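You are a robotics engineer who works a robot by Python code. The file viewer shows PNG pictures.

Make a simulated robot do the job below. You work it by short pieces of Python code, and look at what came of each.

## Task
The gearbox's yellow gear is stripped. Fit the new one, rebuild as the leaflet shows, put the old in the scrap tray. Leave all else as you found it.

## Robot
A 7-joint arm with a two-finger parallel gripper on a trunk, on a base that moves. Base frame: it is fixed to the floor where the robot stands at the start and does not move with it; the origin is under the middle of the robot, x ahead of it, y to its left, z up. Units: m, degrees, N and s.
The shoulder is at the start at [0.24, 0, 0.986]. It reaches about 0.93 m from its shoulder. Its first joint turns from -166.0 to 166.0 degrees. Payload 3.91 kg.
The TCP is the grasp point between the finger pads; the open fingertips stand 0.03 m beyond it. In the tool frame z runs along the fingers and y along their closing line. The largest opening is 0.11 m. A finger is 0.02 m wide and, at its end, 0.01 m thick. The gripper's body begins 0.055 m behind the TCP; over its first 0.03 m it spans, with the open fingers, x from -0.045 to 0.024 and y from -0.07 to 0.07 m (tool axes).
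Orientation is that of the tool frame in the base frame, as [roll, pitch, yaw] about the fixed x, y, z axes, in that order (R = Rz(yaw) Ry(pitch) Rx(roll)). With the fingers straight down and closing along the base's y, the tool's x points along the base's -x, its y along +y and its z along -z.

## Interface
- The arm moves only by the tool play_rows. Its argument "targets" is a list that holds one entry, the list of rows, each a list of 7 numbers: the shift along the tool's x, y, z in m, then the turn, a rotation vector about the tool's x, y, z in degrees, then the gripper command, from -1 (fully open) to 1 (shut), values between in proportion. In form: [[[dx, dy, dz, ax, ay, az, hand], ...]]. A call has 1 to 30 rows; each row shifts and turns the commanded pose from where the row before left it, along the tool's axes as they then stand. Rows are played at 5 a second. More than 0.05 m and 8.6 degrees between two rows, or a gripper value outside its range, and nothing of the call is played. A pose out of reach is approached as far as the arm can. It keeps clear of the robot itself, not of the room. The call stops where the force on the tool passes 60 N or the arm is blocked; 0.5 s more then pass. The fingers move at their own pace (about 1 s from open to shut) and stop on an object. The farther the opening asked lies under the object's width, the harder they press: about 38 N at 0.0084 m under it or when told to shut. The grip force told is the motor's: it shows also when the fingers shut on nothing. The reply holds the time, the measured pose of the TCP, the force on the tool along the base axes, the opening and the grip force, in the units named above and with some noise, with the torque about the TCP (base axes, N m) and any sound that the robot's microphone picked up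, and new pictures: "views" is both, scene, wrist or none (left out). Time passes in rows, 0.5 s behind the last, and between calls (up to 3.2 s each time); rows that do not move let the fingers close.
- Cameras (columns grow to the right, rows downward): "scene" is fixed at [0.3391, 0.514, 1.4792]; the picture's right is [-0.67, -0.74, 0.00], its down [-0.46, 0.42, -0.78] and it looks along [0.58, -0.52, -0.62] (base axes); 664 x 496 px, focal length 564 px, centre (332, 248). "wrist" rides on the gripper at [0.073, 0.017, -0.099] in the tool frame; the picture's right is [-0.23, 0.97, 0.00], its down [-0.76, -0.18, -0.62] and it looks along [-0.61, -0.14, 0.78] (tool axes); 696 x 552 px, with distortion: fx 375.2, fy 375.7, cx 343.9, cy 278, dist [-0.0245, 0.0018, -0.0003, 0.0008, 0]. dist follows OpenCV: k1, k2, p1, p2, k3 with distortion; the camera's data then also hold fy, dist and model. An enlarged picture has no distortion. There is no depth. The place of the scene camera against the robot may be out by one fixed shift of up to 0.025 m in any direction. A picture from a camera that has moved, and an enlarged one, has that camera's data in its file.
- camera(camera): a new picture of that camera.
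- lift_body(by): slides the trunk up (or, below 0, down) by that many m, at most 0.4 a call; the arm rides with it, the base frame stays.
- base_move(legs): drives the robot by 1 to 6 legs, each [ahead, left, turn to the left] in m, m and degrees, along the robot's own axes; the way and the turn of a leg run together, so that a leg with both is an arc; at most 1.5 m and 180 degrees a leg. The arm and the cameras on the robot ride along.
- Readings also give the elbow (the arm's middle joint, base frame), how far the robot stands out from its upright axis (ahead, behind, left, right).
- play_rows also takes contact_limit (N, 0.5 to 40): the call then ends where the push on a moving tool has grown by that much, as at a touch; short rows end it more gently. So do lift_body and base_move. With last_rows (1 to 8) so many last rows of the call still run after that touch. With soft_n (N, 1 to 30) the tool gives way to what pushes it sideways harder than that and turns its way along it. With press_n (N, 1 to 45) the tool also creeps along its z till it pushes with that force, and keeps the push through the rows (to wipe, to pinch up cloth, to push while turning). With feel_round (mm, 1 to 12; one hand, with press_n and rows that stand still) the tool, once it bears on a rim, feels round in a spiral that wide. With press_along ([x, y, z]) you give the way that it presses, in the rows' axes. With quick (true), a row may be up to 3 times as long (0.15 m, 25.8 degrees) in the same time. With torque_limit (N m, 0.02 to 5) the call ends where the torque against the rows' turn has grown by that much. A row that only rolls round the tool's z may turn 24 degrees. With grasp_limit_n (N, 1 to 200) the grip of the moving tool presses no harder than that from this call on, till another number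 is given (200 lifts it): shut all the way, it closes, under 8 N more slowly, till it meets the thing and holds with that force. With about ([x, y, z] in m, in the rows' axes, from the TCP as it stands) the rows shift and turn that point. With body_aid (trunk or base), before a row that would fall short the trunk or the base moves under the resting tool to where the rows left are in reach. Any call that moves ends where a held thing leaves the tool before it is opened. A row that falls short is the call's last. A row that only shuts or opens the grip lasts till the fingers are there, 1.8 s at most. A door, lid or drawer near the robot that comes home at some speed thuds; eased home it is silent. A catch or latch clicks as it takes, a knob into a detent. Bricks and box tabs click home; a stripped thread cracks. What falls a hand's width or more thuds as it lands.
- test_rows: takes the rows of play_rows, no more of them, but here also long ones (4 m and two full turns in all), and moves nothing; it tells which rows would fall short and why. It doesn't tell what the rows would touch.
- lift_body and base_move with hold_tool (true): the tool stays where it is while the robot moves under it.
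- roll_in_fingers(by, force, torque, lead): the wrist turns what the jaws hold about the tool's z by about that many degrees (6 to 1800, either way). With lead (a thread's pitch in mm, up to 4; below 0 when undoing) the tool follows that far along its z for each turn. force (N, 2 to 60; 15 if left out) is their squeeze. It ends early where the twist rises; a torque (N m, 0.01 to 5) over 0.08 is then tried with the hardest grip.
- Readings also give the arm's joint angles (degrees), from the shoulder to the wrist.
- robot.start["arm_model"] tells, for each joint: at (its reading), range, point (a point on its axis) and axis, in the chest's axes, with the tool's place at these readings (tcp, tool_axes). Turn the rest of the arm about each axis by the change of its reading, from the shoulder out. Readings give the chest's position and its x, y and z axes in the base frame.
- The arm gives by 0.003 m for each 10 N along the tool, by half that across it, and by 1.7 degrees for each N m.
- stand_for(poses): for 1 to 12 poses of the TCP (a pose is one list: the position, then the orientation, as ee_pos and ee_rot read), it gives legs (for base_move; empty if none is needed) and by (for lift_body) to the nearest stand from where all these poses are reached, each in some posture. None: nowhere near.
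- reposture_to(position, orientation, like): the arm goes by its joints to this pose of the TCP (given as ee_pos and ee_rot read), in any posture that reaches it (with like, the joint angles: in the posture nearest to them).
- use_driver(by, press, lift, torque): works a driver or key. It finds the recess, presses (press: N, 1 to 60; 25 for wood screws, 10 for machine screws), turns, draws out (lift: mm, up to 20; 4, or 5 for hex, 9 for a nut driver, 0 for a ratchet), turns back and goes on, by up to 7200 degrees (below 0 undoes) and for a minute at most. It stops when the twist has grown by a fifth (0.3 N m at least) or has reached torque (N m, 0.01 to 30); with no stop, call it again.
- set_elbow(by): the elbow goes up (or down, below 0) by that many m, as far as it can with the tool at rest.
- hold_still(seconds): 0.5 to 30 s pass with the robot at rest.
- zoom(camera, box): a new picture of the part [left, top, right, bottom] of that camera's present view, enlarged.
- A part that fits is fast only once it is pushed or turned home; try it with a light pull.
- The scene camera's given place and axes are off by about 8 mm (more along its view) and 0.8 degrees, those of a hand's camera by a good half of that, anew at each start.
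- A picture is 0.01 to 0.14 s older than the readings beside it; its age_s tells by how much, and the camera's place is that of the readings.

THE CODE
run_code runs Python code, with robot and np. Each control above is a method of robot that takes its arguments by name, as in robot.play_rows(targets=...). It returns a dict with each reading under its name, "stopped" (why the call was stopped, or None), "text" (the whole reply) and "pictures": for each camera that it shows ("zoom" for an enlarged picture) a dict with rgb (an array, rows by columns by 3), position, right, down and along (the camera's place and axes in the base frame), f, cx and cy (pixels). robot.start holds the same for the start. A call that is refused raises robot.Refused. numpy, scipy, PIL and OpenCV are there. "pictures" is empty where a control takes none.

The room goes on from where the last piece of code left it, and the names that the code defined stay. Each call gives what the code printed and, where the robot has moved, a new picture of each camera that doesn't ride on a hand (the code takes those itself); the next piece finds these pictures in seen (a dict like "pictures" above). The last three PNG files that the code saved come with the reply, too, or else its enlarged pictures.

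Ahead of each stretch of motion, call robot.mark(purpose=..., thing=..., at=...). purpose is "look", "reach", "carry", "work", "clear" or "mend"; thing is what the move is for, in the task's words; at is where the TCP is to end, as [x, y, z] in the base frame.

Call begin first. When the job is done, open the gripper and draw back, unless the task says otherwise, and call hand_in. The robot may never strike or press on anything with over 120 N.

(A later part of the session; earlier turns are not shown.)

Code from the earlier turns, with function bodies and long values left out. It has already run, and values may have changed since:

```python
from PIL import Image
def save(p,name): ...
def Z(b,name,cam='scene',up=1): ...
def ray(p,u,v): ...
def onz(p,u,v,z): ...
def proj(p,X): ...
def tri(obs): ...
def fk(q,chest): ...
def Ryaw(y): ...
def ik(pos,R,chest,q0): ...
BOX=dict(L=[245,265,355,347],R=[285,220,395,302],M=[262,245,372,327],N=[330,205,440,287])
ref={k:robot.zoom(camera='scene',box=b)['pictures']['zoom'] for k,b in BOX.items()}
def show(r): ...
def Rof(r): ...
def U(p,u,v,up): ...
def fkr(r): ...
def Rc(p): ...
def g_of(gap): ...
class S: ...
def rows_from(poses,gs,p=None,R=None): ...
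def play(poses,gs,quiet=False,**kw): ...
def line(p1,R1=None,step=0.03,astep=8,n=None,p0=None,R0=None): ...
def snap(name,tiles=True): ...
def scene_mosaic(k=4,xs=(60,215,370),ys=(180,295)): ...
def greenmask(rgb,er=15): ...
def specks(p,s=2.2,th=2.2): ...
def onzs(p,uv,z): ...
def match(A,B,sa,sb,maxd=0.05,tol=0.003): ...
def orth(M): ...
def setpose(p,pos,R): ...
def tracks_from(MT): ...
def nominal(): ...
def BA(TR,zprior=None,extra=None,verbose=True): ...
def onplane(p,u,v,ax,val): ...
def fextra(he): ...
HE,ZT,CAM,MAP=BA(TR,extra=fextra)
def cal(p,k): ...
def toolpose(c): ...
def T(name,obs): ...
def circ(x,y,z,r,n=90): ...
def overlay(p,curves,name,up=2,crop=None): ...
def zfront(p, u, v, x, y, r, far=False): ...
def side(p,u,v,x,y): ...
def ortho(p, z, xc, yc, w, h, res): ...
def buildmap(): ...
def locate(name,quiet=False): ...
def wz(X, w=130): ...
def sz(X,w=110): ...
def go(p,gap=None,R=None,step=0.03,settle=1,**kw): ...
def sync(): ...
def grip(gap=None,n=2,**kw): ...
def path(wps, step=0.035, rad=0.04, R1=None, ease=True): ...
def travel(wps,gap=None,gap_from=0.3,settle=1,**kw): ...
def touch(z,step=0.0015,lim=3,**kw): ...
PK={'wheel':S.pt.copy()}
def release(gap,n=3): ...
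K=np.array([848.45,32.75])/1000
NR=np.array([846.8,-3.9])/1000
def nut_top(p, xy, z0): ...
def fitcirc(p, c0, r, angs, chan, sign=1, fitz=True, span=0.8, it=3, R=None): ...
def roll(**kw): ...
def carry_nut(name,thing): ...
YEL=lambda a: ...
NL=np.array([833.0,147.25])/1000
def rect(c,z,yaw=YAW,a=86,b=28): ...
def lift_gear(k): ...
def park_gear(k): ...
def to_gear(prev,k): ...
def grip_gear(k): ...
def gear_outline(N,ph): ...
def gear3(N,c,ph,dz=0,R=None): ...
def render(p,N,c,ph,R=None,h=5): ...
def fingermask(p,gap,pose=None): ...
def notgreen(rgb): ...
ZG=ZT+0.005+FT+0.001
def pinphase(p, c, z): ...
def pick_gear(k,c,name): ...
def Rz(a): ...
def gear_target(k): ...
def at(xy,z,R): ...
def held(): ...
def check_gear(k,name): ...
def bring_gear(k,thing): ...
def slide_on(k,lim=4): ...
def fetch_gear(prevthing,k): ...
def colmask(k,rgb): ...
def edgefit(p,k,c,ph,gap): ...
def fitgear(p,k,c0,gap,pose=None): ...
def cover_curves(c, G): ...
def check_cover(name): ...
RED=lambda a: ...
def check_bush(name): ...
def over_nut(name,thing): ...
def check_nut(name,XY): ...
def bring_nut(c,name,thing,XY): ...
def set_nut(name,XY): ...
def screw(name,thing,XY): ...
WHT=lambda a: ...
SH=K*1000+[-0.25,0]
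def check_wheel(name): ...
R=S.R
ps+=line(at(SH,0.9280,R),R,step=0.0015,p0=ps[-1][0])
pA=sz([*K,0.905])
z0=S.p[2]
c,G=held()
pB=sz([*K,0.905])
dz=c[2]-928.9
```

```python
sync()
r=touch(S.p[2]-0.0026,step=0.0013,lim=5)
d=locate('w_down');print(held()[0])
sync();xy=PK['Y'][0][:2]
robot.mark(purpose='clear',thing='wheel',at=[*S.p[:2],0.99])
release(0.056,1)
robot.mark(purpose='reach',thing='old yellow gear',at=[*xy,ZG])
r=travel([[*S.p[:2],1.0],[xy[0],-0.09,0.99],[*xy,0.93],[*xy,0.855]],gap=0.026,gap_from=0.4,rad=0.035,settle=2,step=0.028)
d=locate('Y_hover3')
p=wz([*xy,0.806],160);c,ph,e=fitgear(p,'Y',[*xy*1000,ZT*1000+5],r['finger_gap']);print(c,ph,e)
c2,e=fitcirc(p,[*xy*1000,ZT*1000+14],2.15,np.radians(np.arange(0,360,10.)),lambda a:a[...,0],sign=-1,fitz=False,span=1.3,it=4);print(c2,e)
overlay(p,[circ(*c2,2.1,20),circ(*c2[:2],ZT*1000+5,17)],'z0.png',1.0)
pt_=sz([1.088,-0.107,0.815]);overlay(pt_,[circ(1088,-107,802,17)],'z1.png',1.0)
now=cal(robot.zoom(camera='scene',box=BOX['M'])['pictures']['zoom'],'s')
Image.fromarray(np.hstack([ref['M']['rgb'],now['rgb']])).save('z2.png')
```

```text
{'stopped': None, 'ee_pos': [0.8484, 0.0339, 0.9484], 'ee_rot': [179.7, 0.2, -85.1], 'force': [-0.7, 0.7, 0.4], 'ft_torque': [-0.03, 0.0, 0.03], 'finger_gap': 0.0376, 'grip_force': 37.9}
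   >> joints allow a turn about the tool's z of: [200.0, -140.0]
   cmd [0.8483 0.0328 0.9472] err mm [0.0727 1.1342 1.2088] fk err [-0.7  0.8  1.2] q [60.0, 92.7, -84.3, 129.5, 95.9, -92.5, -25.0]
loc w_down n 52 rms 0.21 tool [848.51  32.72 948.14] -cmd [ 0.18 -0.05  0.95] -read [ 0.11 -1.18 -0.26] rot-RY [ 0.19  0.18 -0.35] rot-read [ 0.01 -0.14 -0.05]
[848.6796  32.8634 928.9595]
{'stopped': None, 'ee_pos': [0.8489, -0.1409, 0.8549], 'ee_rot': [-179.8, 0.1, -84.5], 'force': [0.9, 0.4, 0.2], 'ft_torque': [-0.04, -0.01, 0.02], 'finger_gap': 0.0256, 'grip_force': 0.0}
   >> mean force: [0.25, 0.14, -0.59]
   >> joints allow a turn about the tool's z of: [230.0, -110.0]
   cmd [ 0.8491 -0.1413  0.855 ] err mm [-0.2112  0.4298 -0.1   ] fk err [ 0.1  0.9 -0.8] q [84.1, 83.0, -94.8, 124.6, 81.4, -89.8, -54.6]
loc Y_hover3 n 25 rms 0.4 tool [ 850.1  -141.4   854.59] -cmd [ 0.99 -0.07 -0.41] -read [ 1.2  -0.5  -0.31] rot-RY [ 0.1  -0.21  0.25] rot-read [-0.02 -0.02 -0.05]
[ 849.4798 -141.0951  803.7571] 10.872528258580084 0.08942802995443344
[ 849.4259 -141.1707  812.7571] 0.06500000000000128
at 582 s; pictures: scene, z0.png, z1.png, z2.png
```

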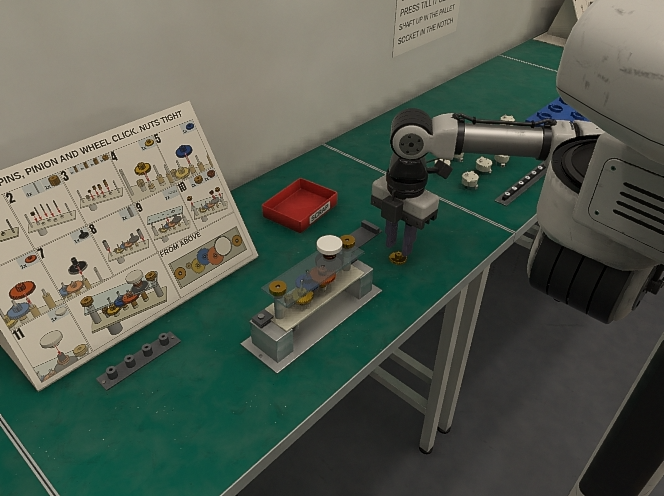

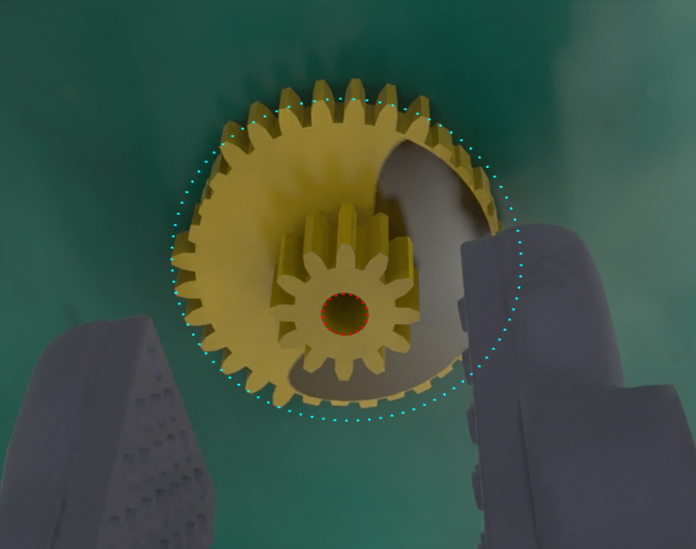

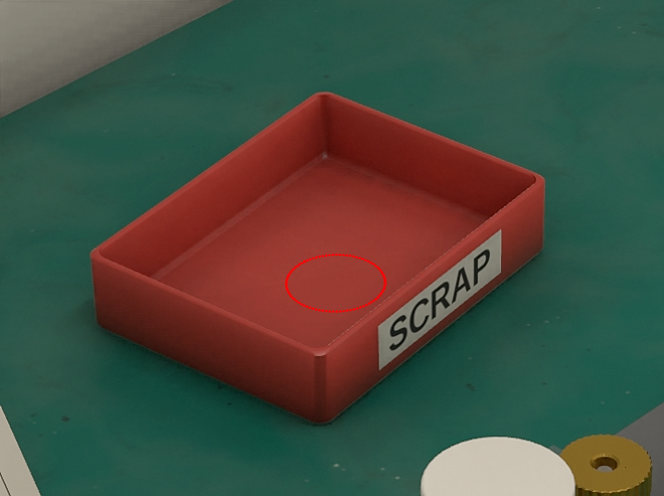

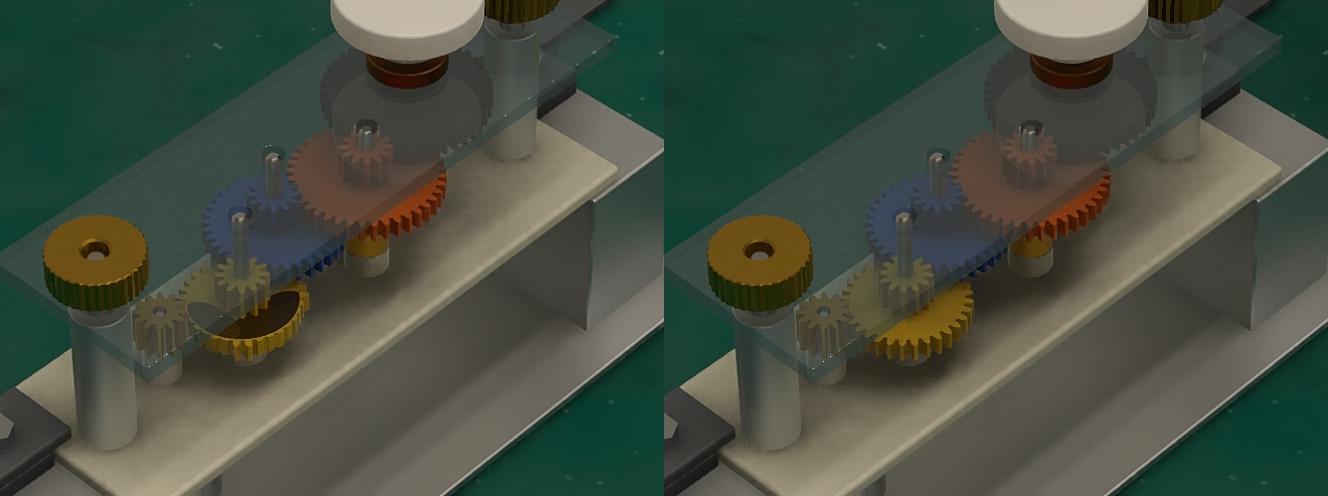

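```python
b=onz(pt_,320,424,ZT);zr=zfront(pt_,320,355,b[0]*1000,b[1]*1000,0)/1000
TC=np.mean([onz(pt_,*uv,zr) for uv in [(92,252),(323,93),(544,178),(320,353)]],0);print(zr,TC)
assert 0.82<zr<0.84 and np.linalg.norm(TC[:2]-[1.09,-0.12])<0.02
sync()
r=go([*c2[:2]/1000,ZG+0.0003],step=0.010,settle=1)
r=grip(n=1,grasp_limit_n=20)
assert 0.009<r['finger_gap']<0.013
wps=[[*S.p[:2],0.905],[*TC[:2],0.905],[*TC[:2],ZG+0.012]]
ps=path(wps,rad=0.035,step=0.028);t=robot.test_rows(targets=[rows_from(ps,[1]*len(ps))]);print(t['text']);assert 'every row' in t['text']
robot.mark(purpose='carry',thing='old yellow gear to the scrap tray',at=[*TC[:2],ZG+0.003])
r=travel(wps,rad=0.035,step=0.028,settle=0)
assert not r['stopped']
r=touch(ZG-0.003)
overlay(sz([*TC[:2],0.815]),[],'z1.png',1.0);save(robot.camera(camera='wrist')['pictures']['wrist'],'w.png')
```

```text
0.82669 [ 1.0941 -0.1068  0.8267]
{'stopped': None, 'ee_pos': [0.849, -0.1419, 0.8366], 'ee_rot': [179.8, -0.2, -84.5], 'force': [0.1, 0.9, -0.5], 'ft_torque': [-0.02, 0.02, -0.01], 'finger_gap': 0.0256, 'grip_force': 0.1}
   >> joints allow a turn about the tool's z of: [230.0, -120.0]
   cmd [ 0.8494 -0.1412  0.8364] err mm [-0.4259 -0.7293  0.2429] fk err [-1.2  0.6 -0.4] q [84.0, 81.8, -97.1, 124.1, 79.1, -89.0, -54.6]
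{'stopped': None, 'ee_pos': [0.8491, -0.142, 0.8366], 'ee_rot': [179.8, -0.2, -85.1], 'force': [1.1, 0.0, -0.8], 'ft_torque': [0.0, -0.01, 0.0], 'finger_gap': 0.0105, 'grip_force': 19.5}
   >> mean force: [0.25, -0.08, 0.21]
   >> joints allow a turn about the tool's z of: [230.0, -120.0]
   cmd [ 0.8494 -0.1412  0.8364] err mm [-0.3259 -0.8293  0.2429] fk err [-1.2  0.6 -0.4] q [84.0, 81.8, -97.1, 124.1, 79.1, -89.0, -54.1]
every row is in reach
{'stopped': None, 'ee_pos': [1.0938, -0.1064, 0.8468], 'ee_rot': [179.8, -0.2, -85.1], 'force': [0.1, 0.9, 0.2], 'ft_torque': [0.03, -0.01, -0.02], 'finger_gap': 0.01, 'grip_force': 19.9}
   >> joints allow a turn about the tool's z of: [240.0, -100.0]
   cmd [ 1.0941 -0.1068  0.8481] err mm [-0.3426  0.3886 -1.2571] fk err [-0.6  0.8 -1.4] q [46.0, 83.8, -90.7, 71.7, 84.2, -87.6, -69.0]
{'stopped': "stopped in row 7: the force on the tool changed by as much as was asked; the commanded pose now lies on the row's line, as far along as the tool got", 'ee_pos': [1.0934, -0.1061, 0.8395], 'ee_rot': [179.8, -0.2, -85.1], 'force': [0.4, 0.3, 0.9], 'ft_torque': [-0.03, -0.04, 0.02], 'finger_gap': 0.01, 'grip_force': 19.5}
   >> joints allow a turn about the tool's z of: [240.0, -100.0]
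   >> stopped in row 7: the force on the tool changed by as much as was asked; the commanded pose now lies on the row's line, as far along as the tool got
   cmd [ 1.0941 -0.1068  0.8331] err mm [-0.7426  0.6886  6.4429] fk err [-0.7  1.6  7. ] q [45.9, 83.2, -90.9, 71.6, 83.6, -87.2, -69.0]
at 590 s; pictures: scene, z1.png, w.png
```

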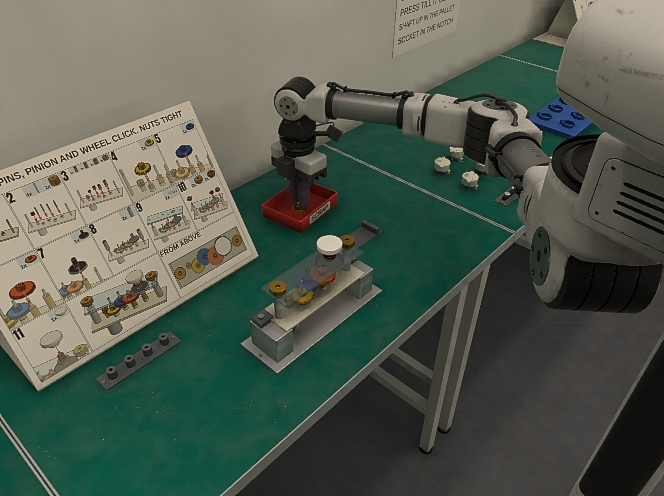

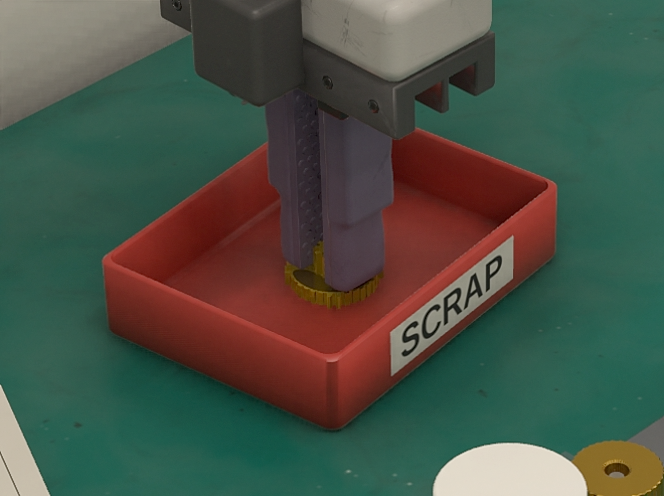

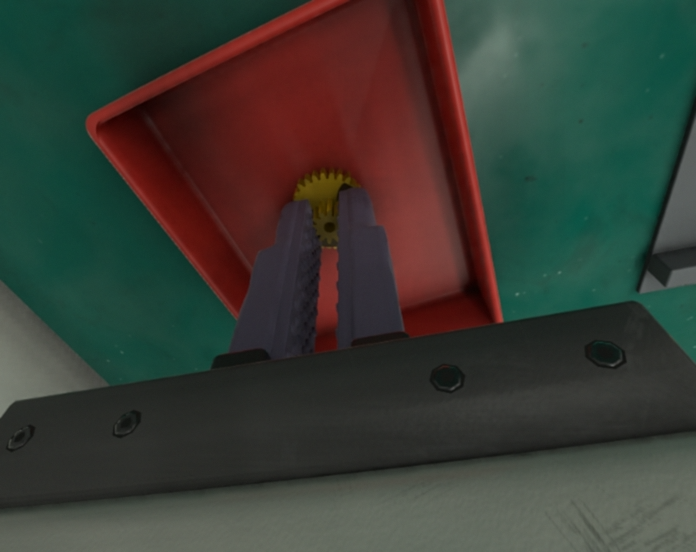

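```python
S.p[2]=0.8395
robot.mark(purpose='clear',thing='old yellow gear',at=[0.85,-0.17,1.05])
release(0.028,1)
r=travel([[*S.p[:2],0.96],[0.85,-0.17,1.05]],gap=0.11,gap_from=0.45,rad=0.05,step=0.03,settle=1,grasp_limit_n=200)
pf=sz([0.84,0.07,0.895],125)
overlay(pf,[],'z0.png',1.7)
print('nuts',nut_top(sz([*NR,0.91]),NR,919),nut_top(sz([*NL,0.91]),NL,919))
now=robot.zoom(camera='scene',box=BOX['R'])['pictures']['zoom']
Image.fromarray(np.hstack([ref['R']['rgb'],now['rgb']])).save('z2.png')
overlay(sz([*TC[:2],0.815]),[],'z1.png',1.0)
```

```text
{'stopped': None, 'ee_pos': [0.8503, -0.1689, 1.0514], 'ee_rot': [179.9, -0.1, -84.8], 'force': [0.5, -0.3, 0.0], 'ft_torque': [-0.01, -0.01, 0.0], 'finger_gap': 0.1097, 'grip_force': 0.0}
   >> joints allow a turn about the tool's z of: [80.0, -110.0]
   cmd [ 0.85 -0.17  1.05] err mm [0.3 1.1 1.4] fk err [-0.5  2.5  1.2] q [85.8, 101.8, -73.9, 118.2, 108.0, -98.3, -59.8]
nuts (np.float64(918.15), 45.0) (np.float64(918.0), 50.2)
at 594 s; pictures: scene, z0.png, z2.png, z1.png
```

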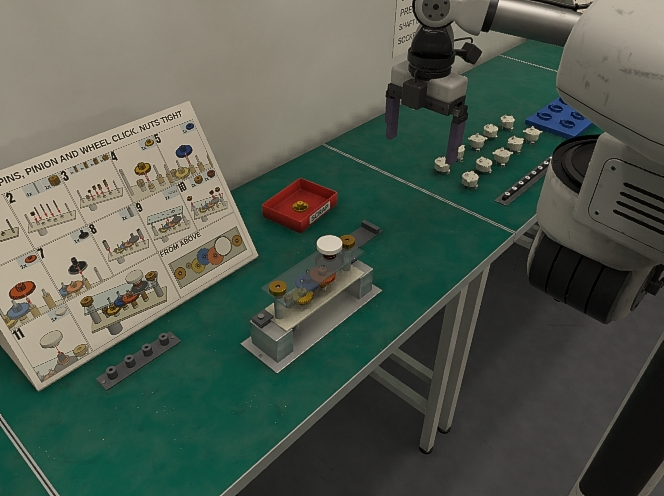

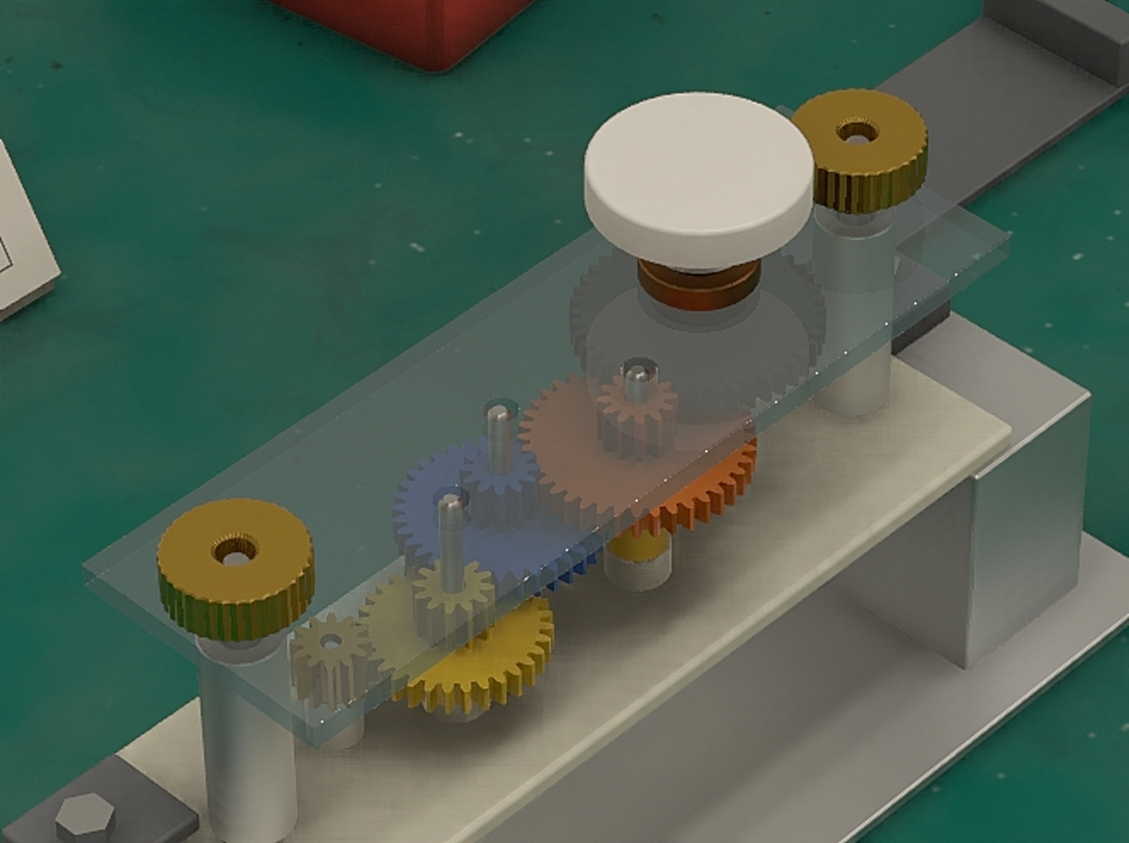

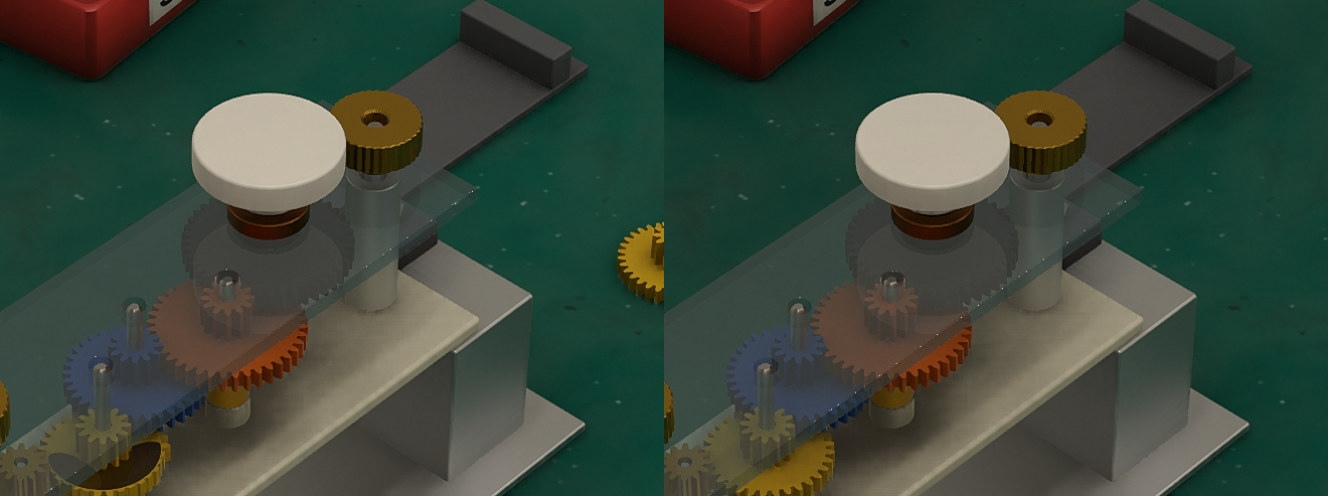

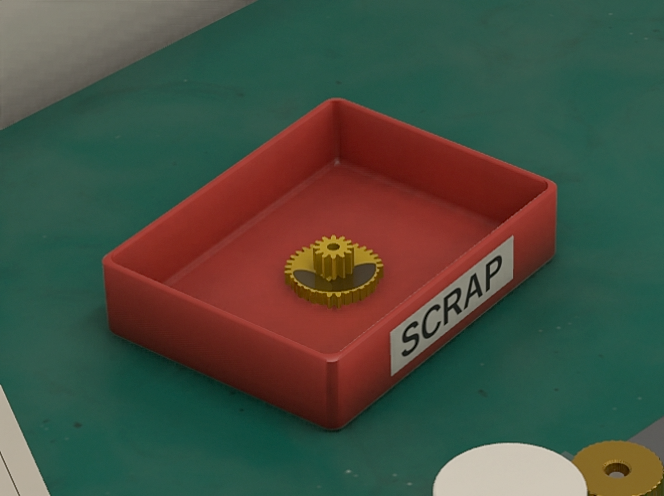

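Request:
hand_in()

```text
Handed in.
```

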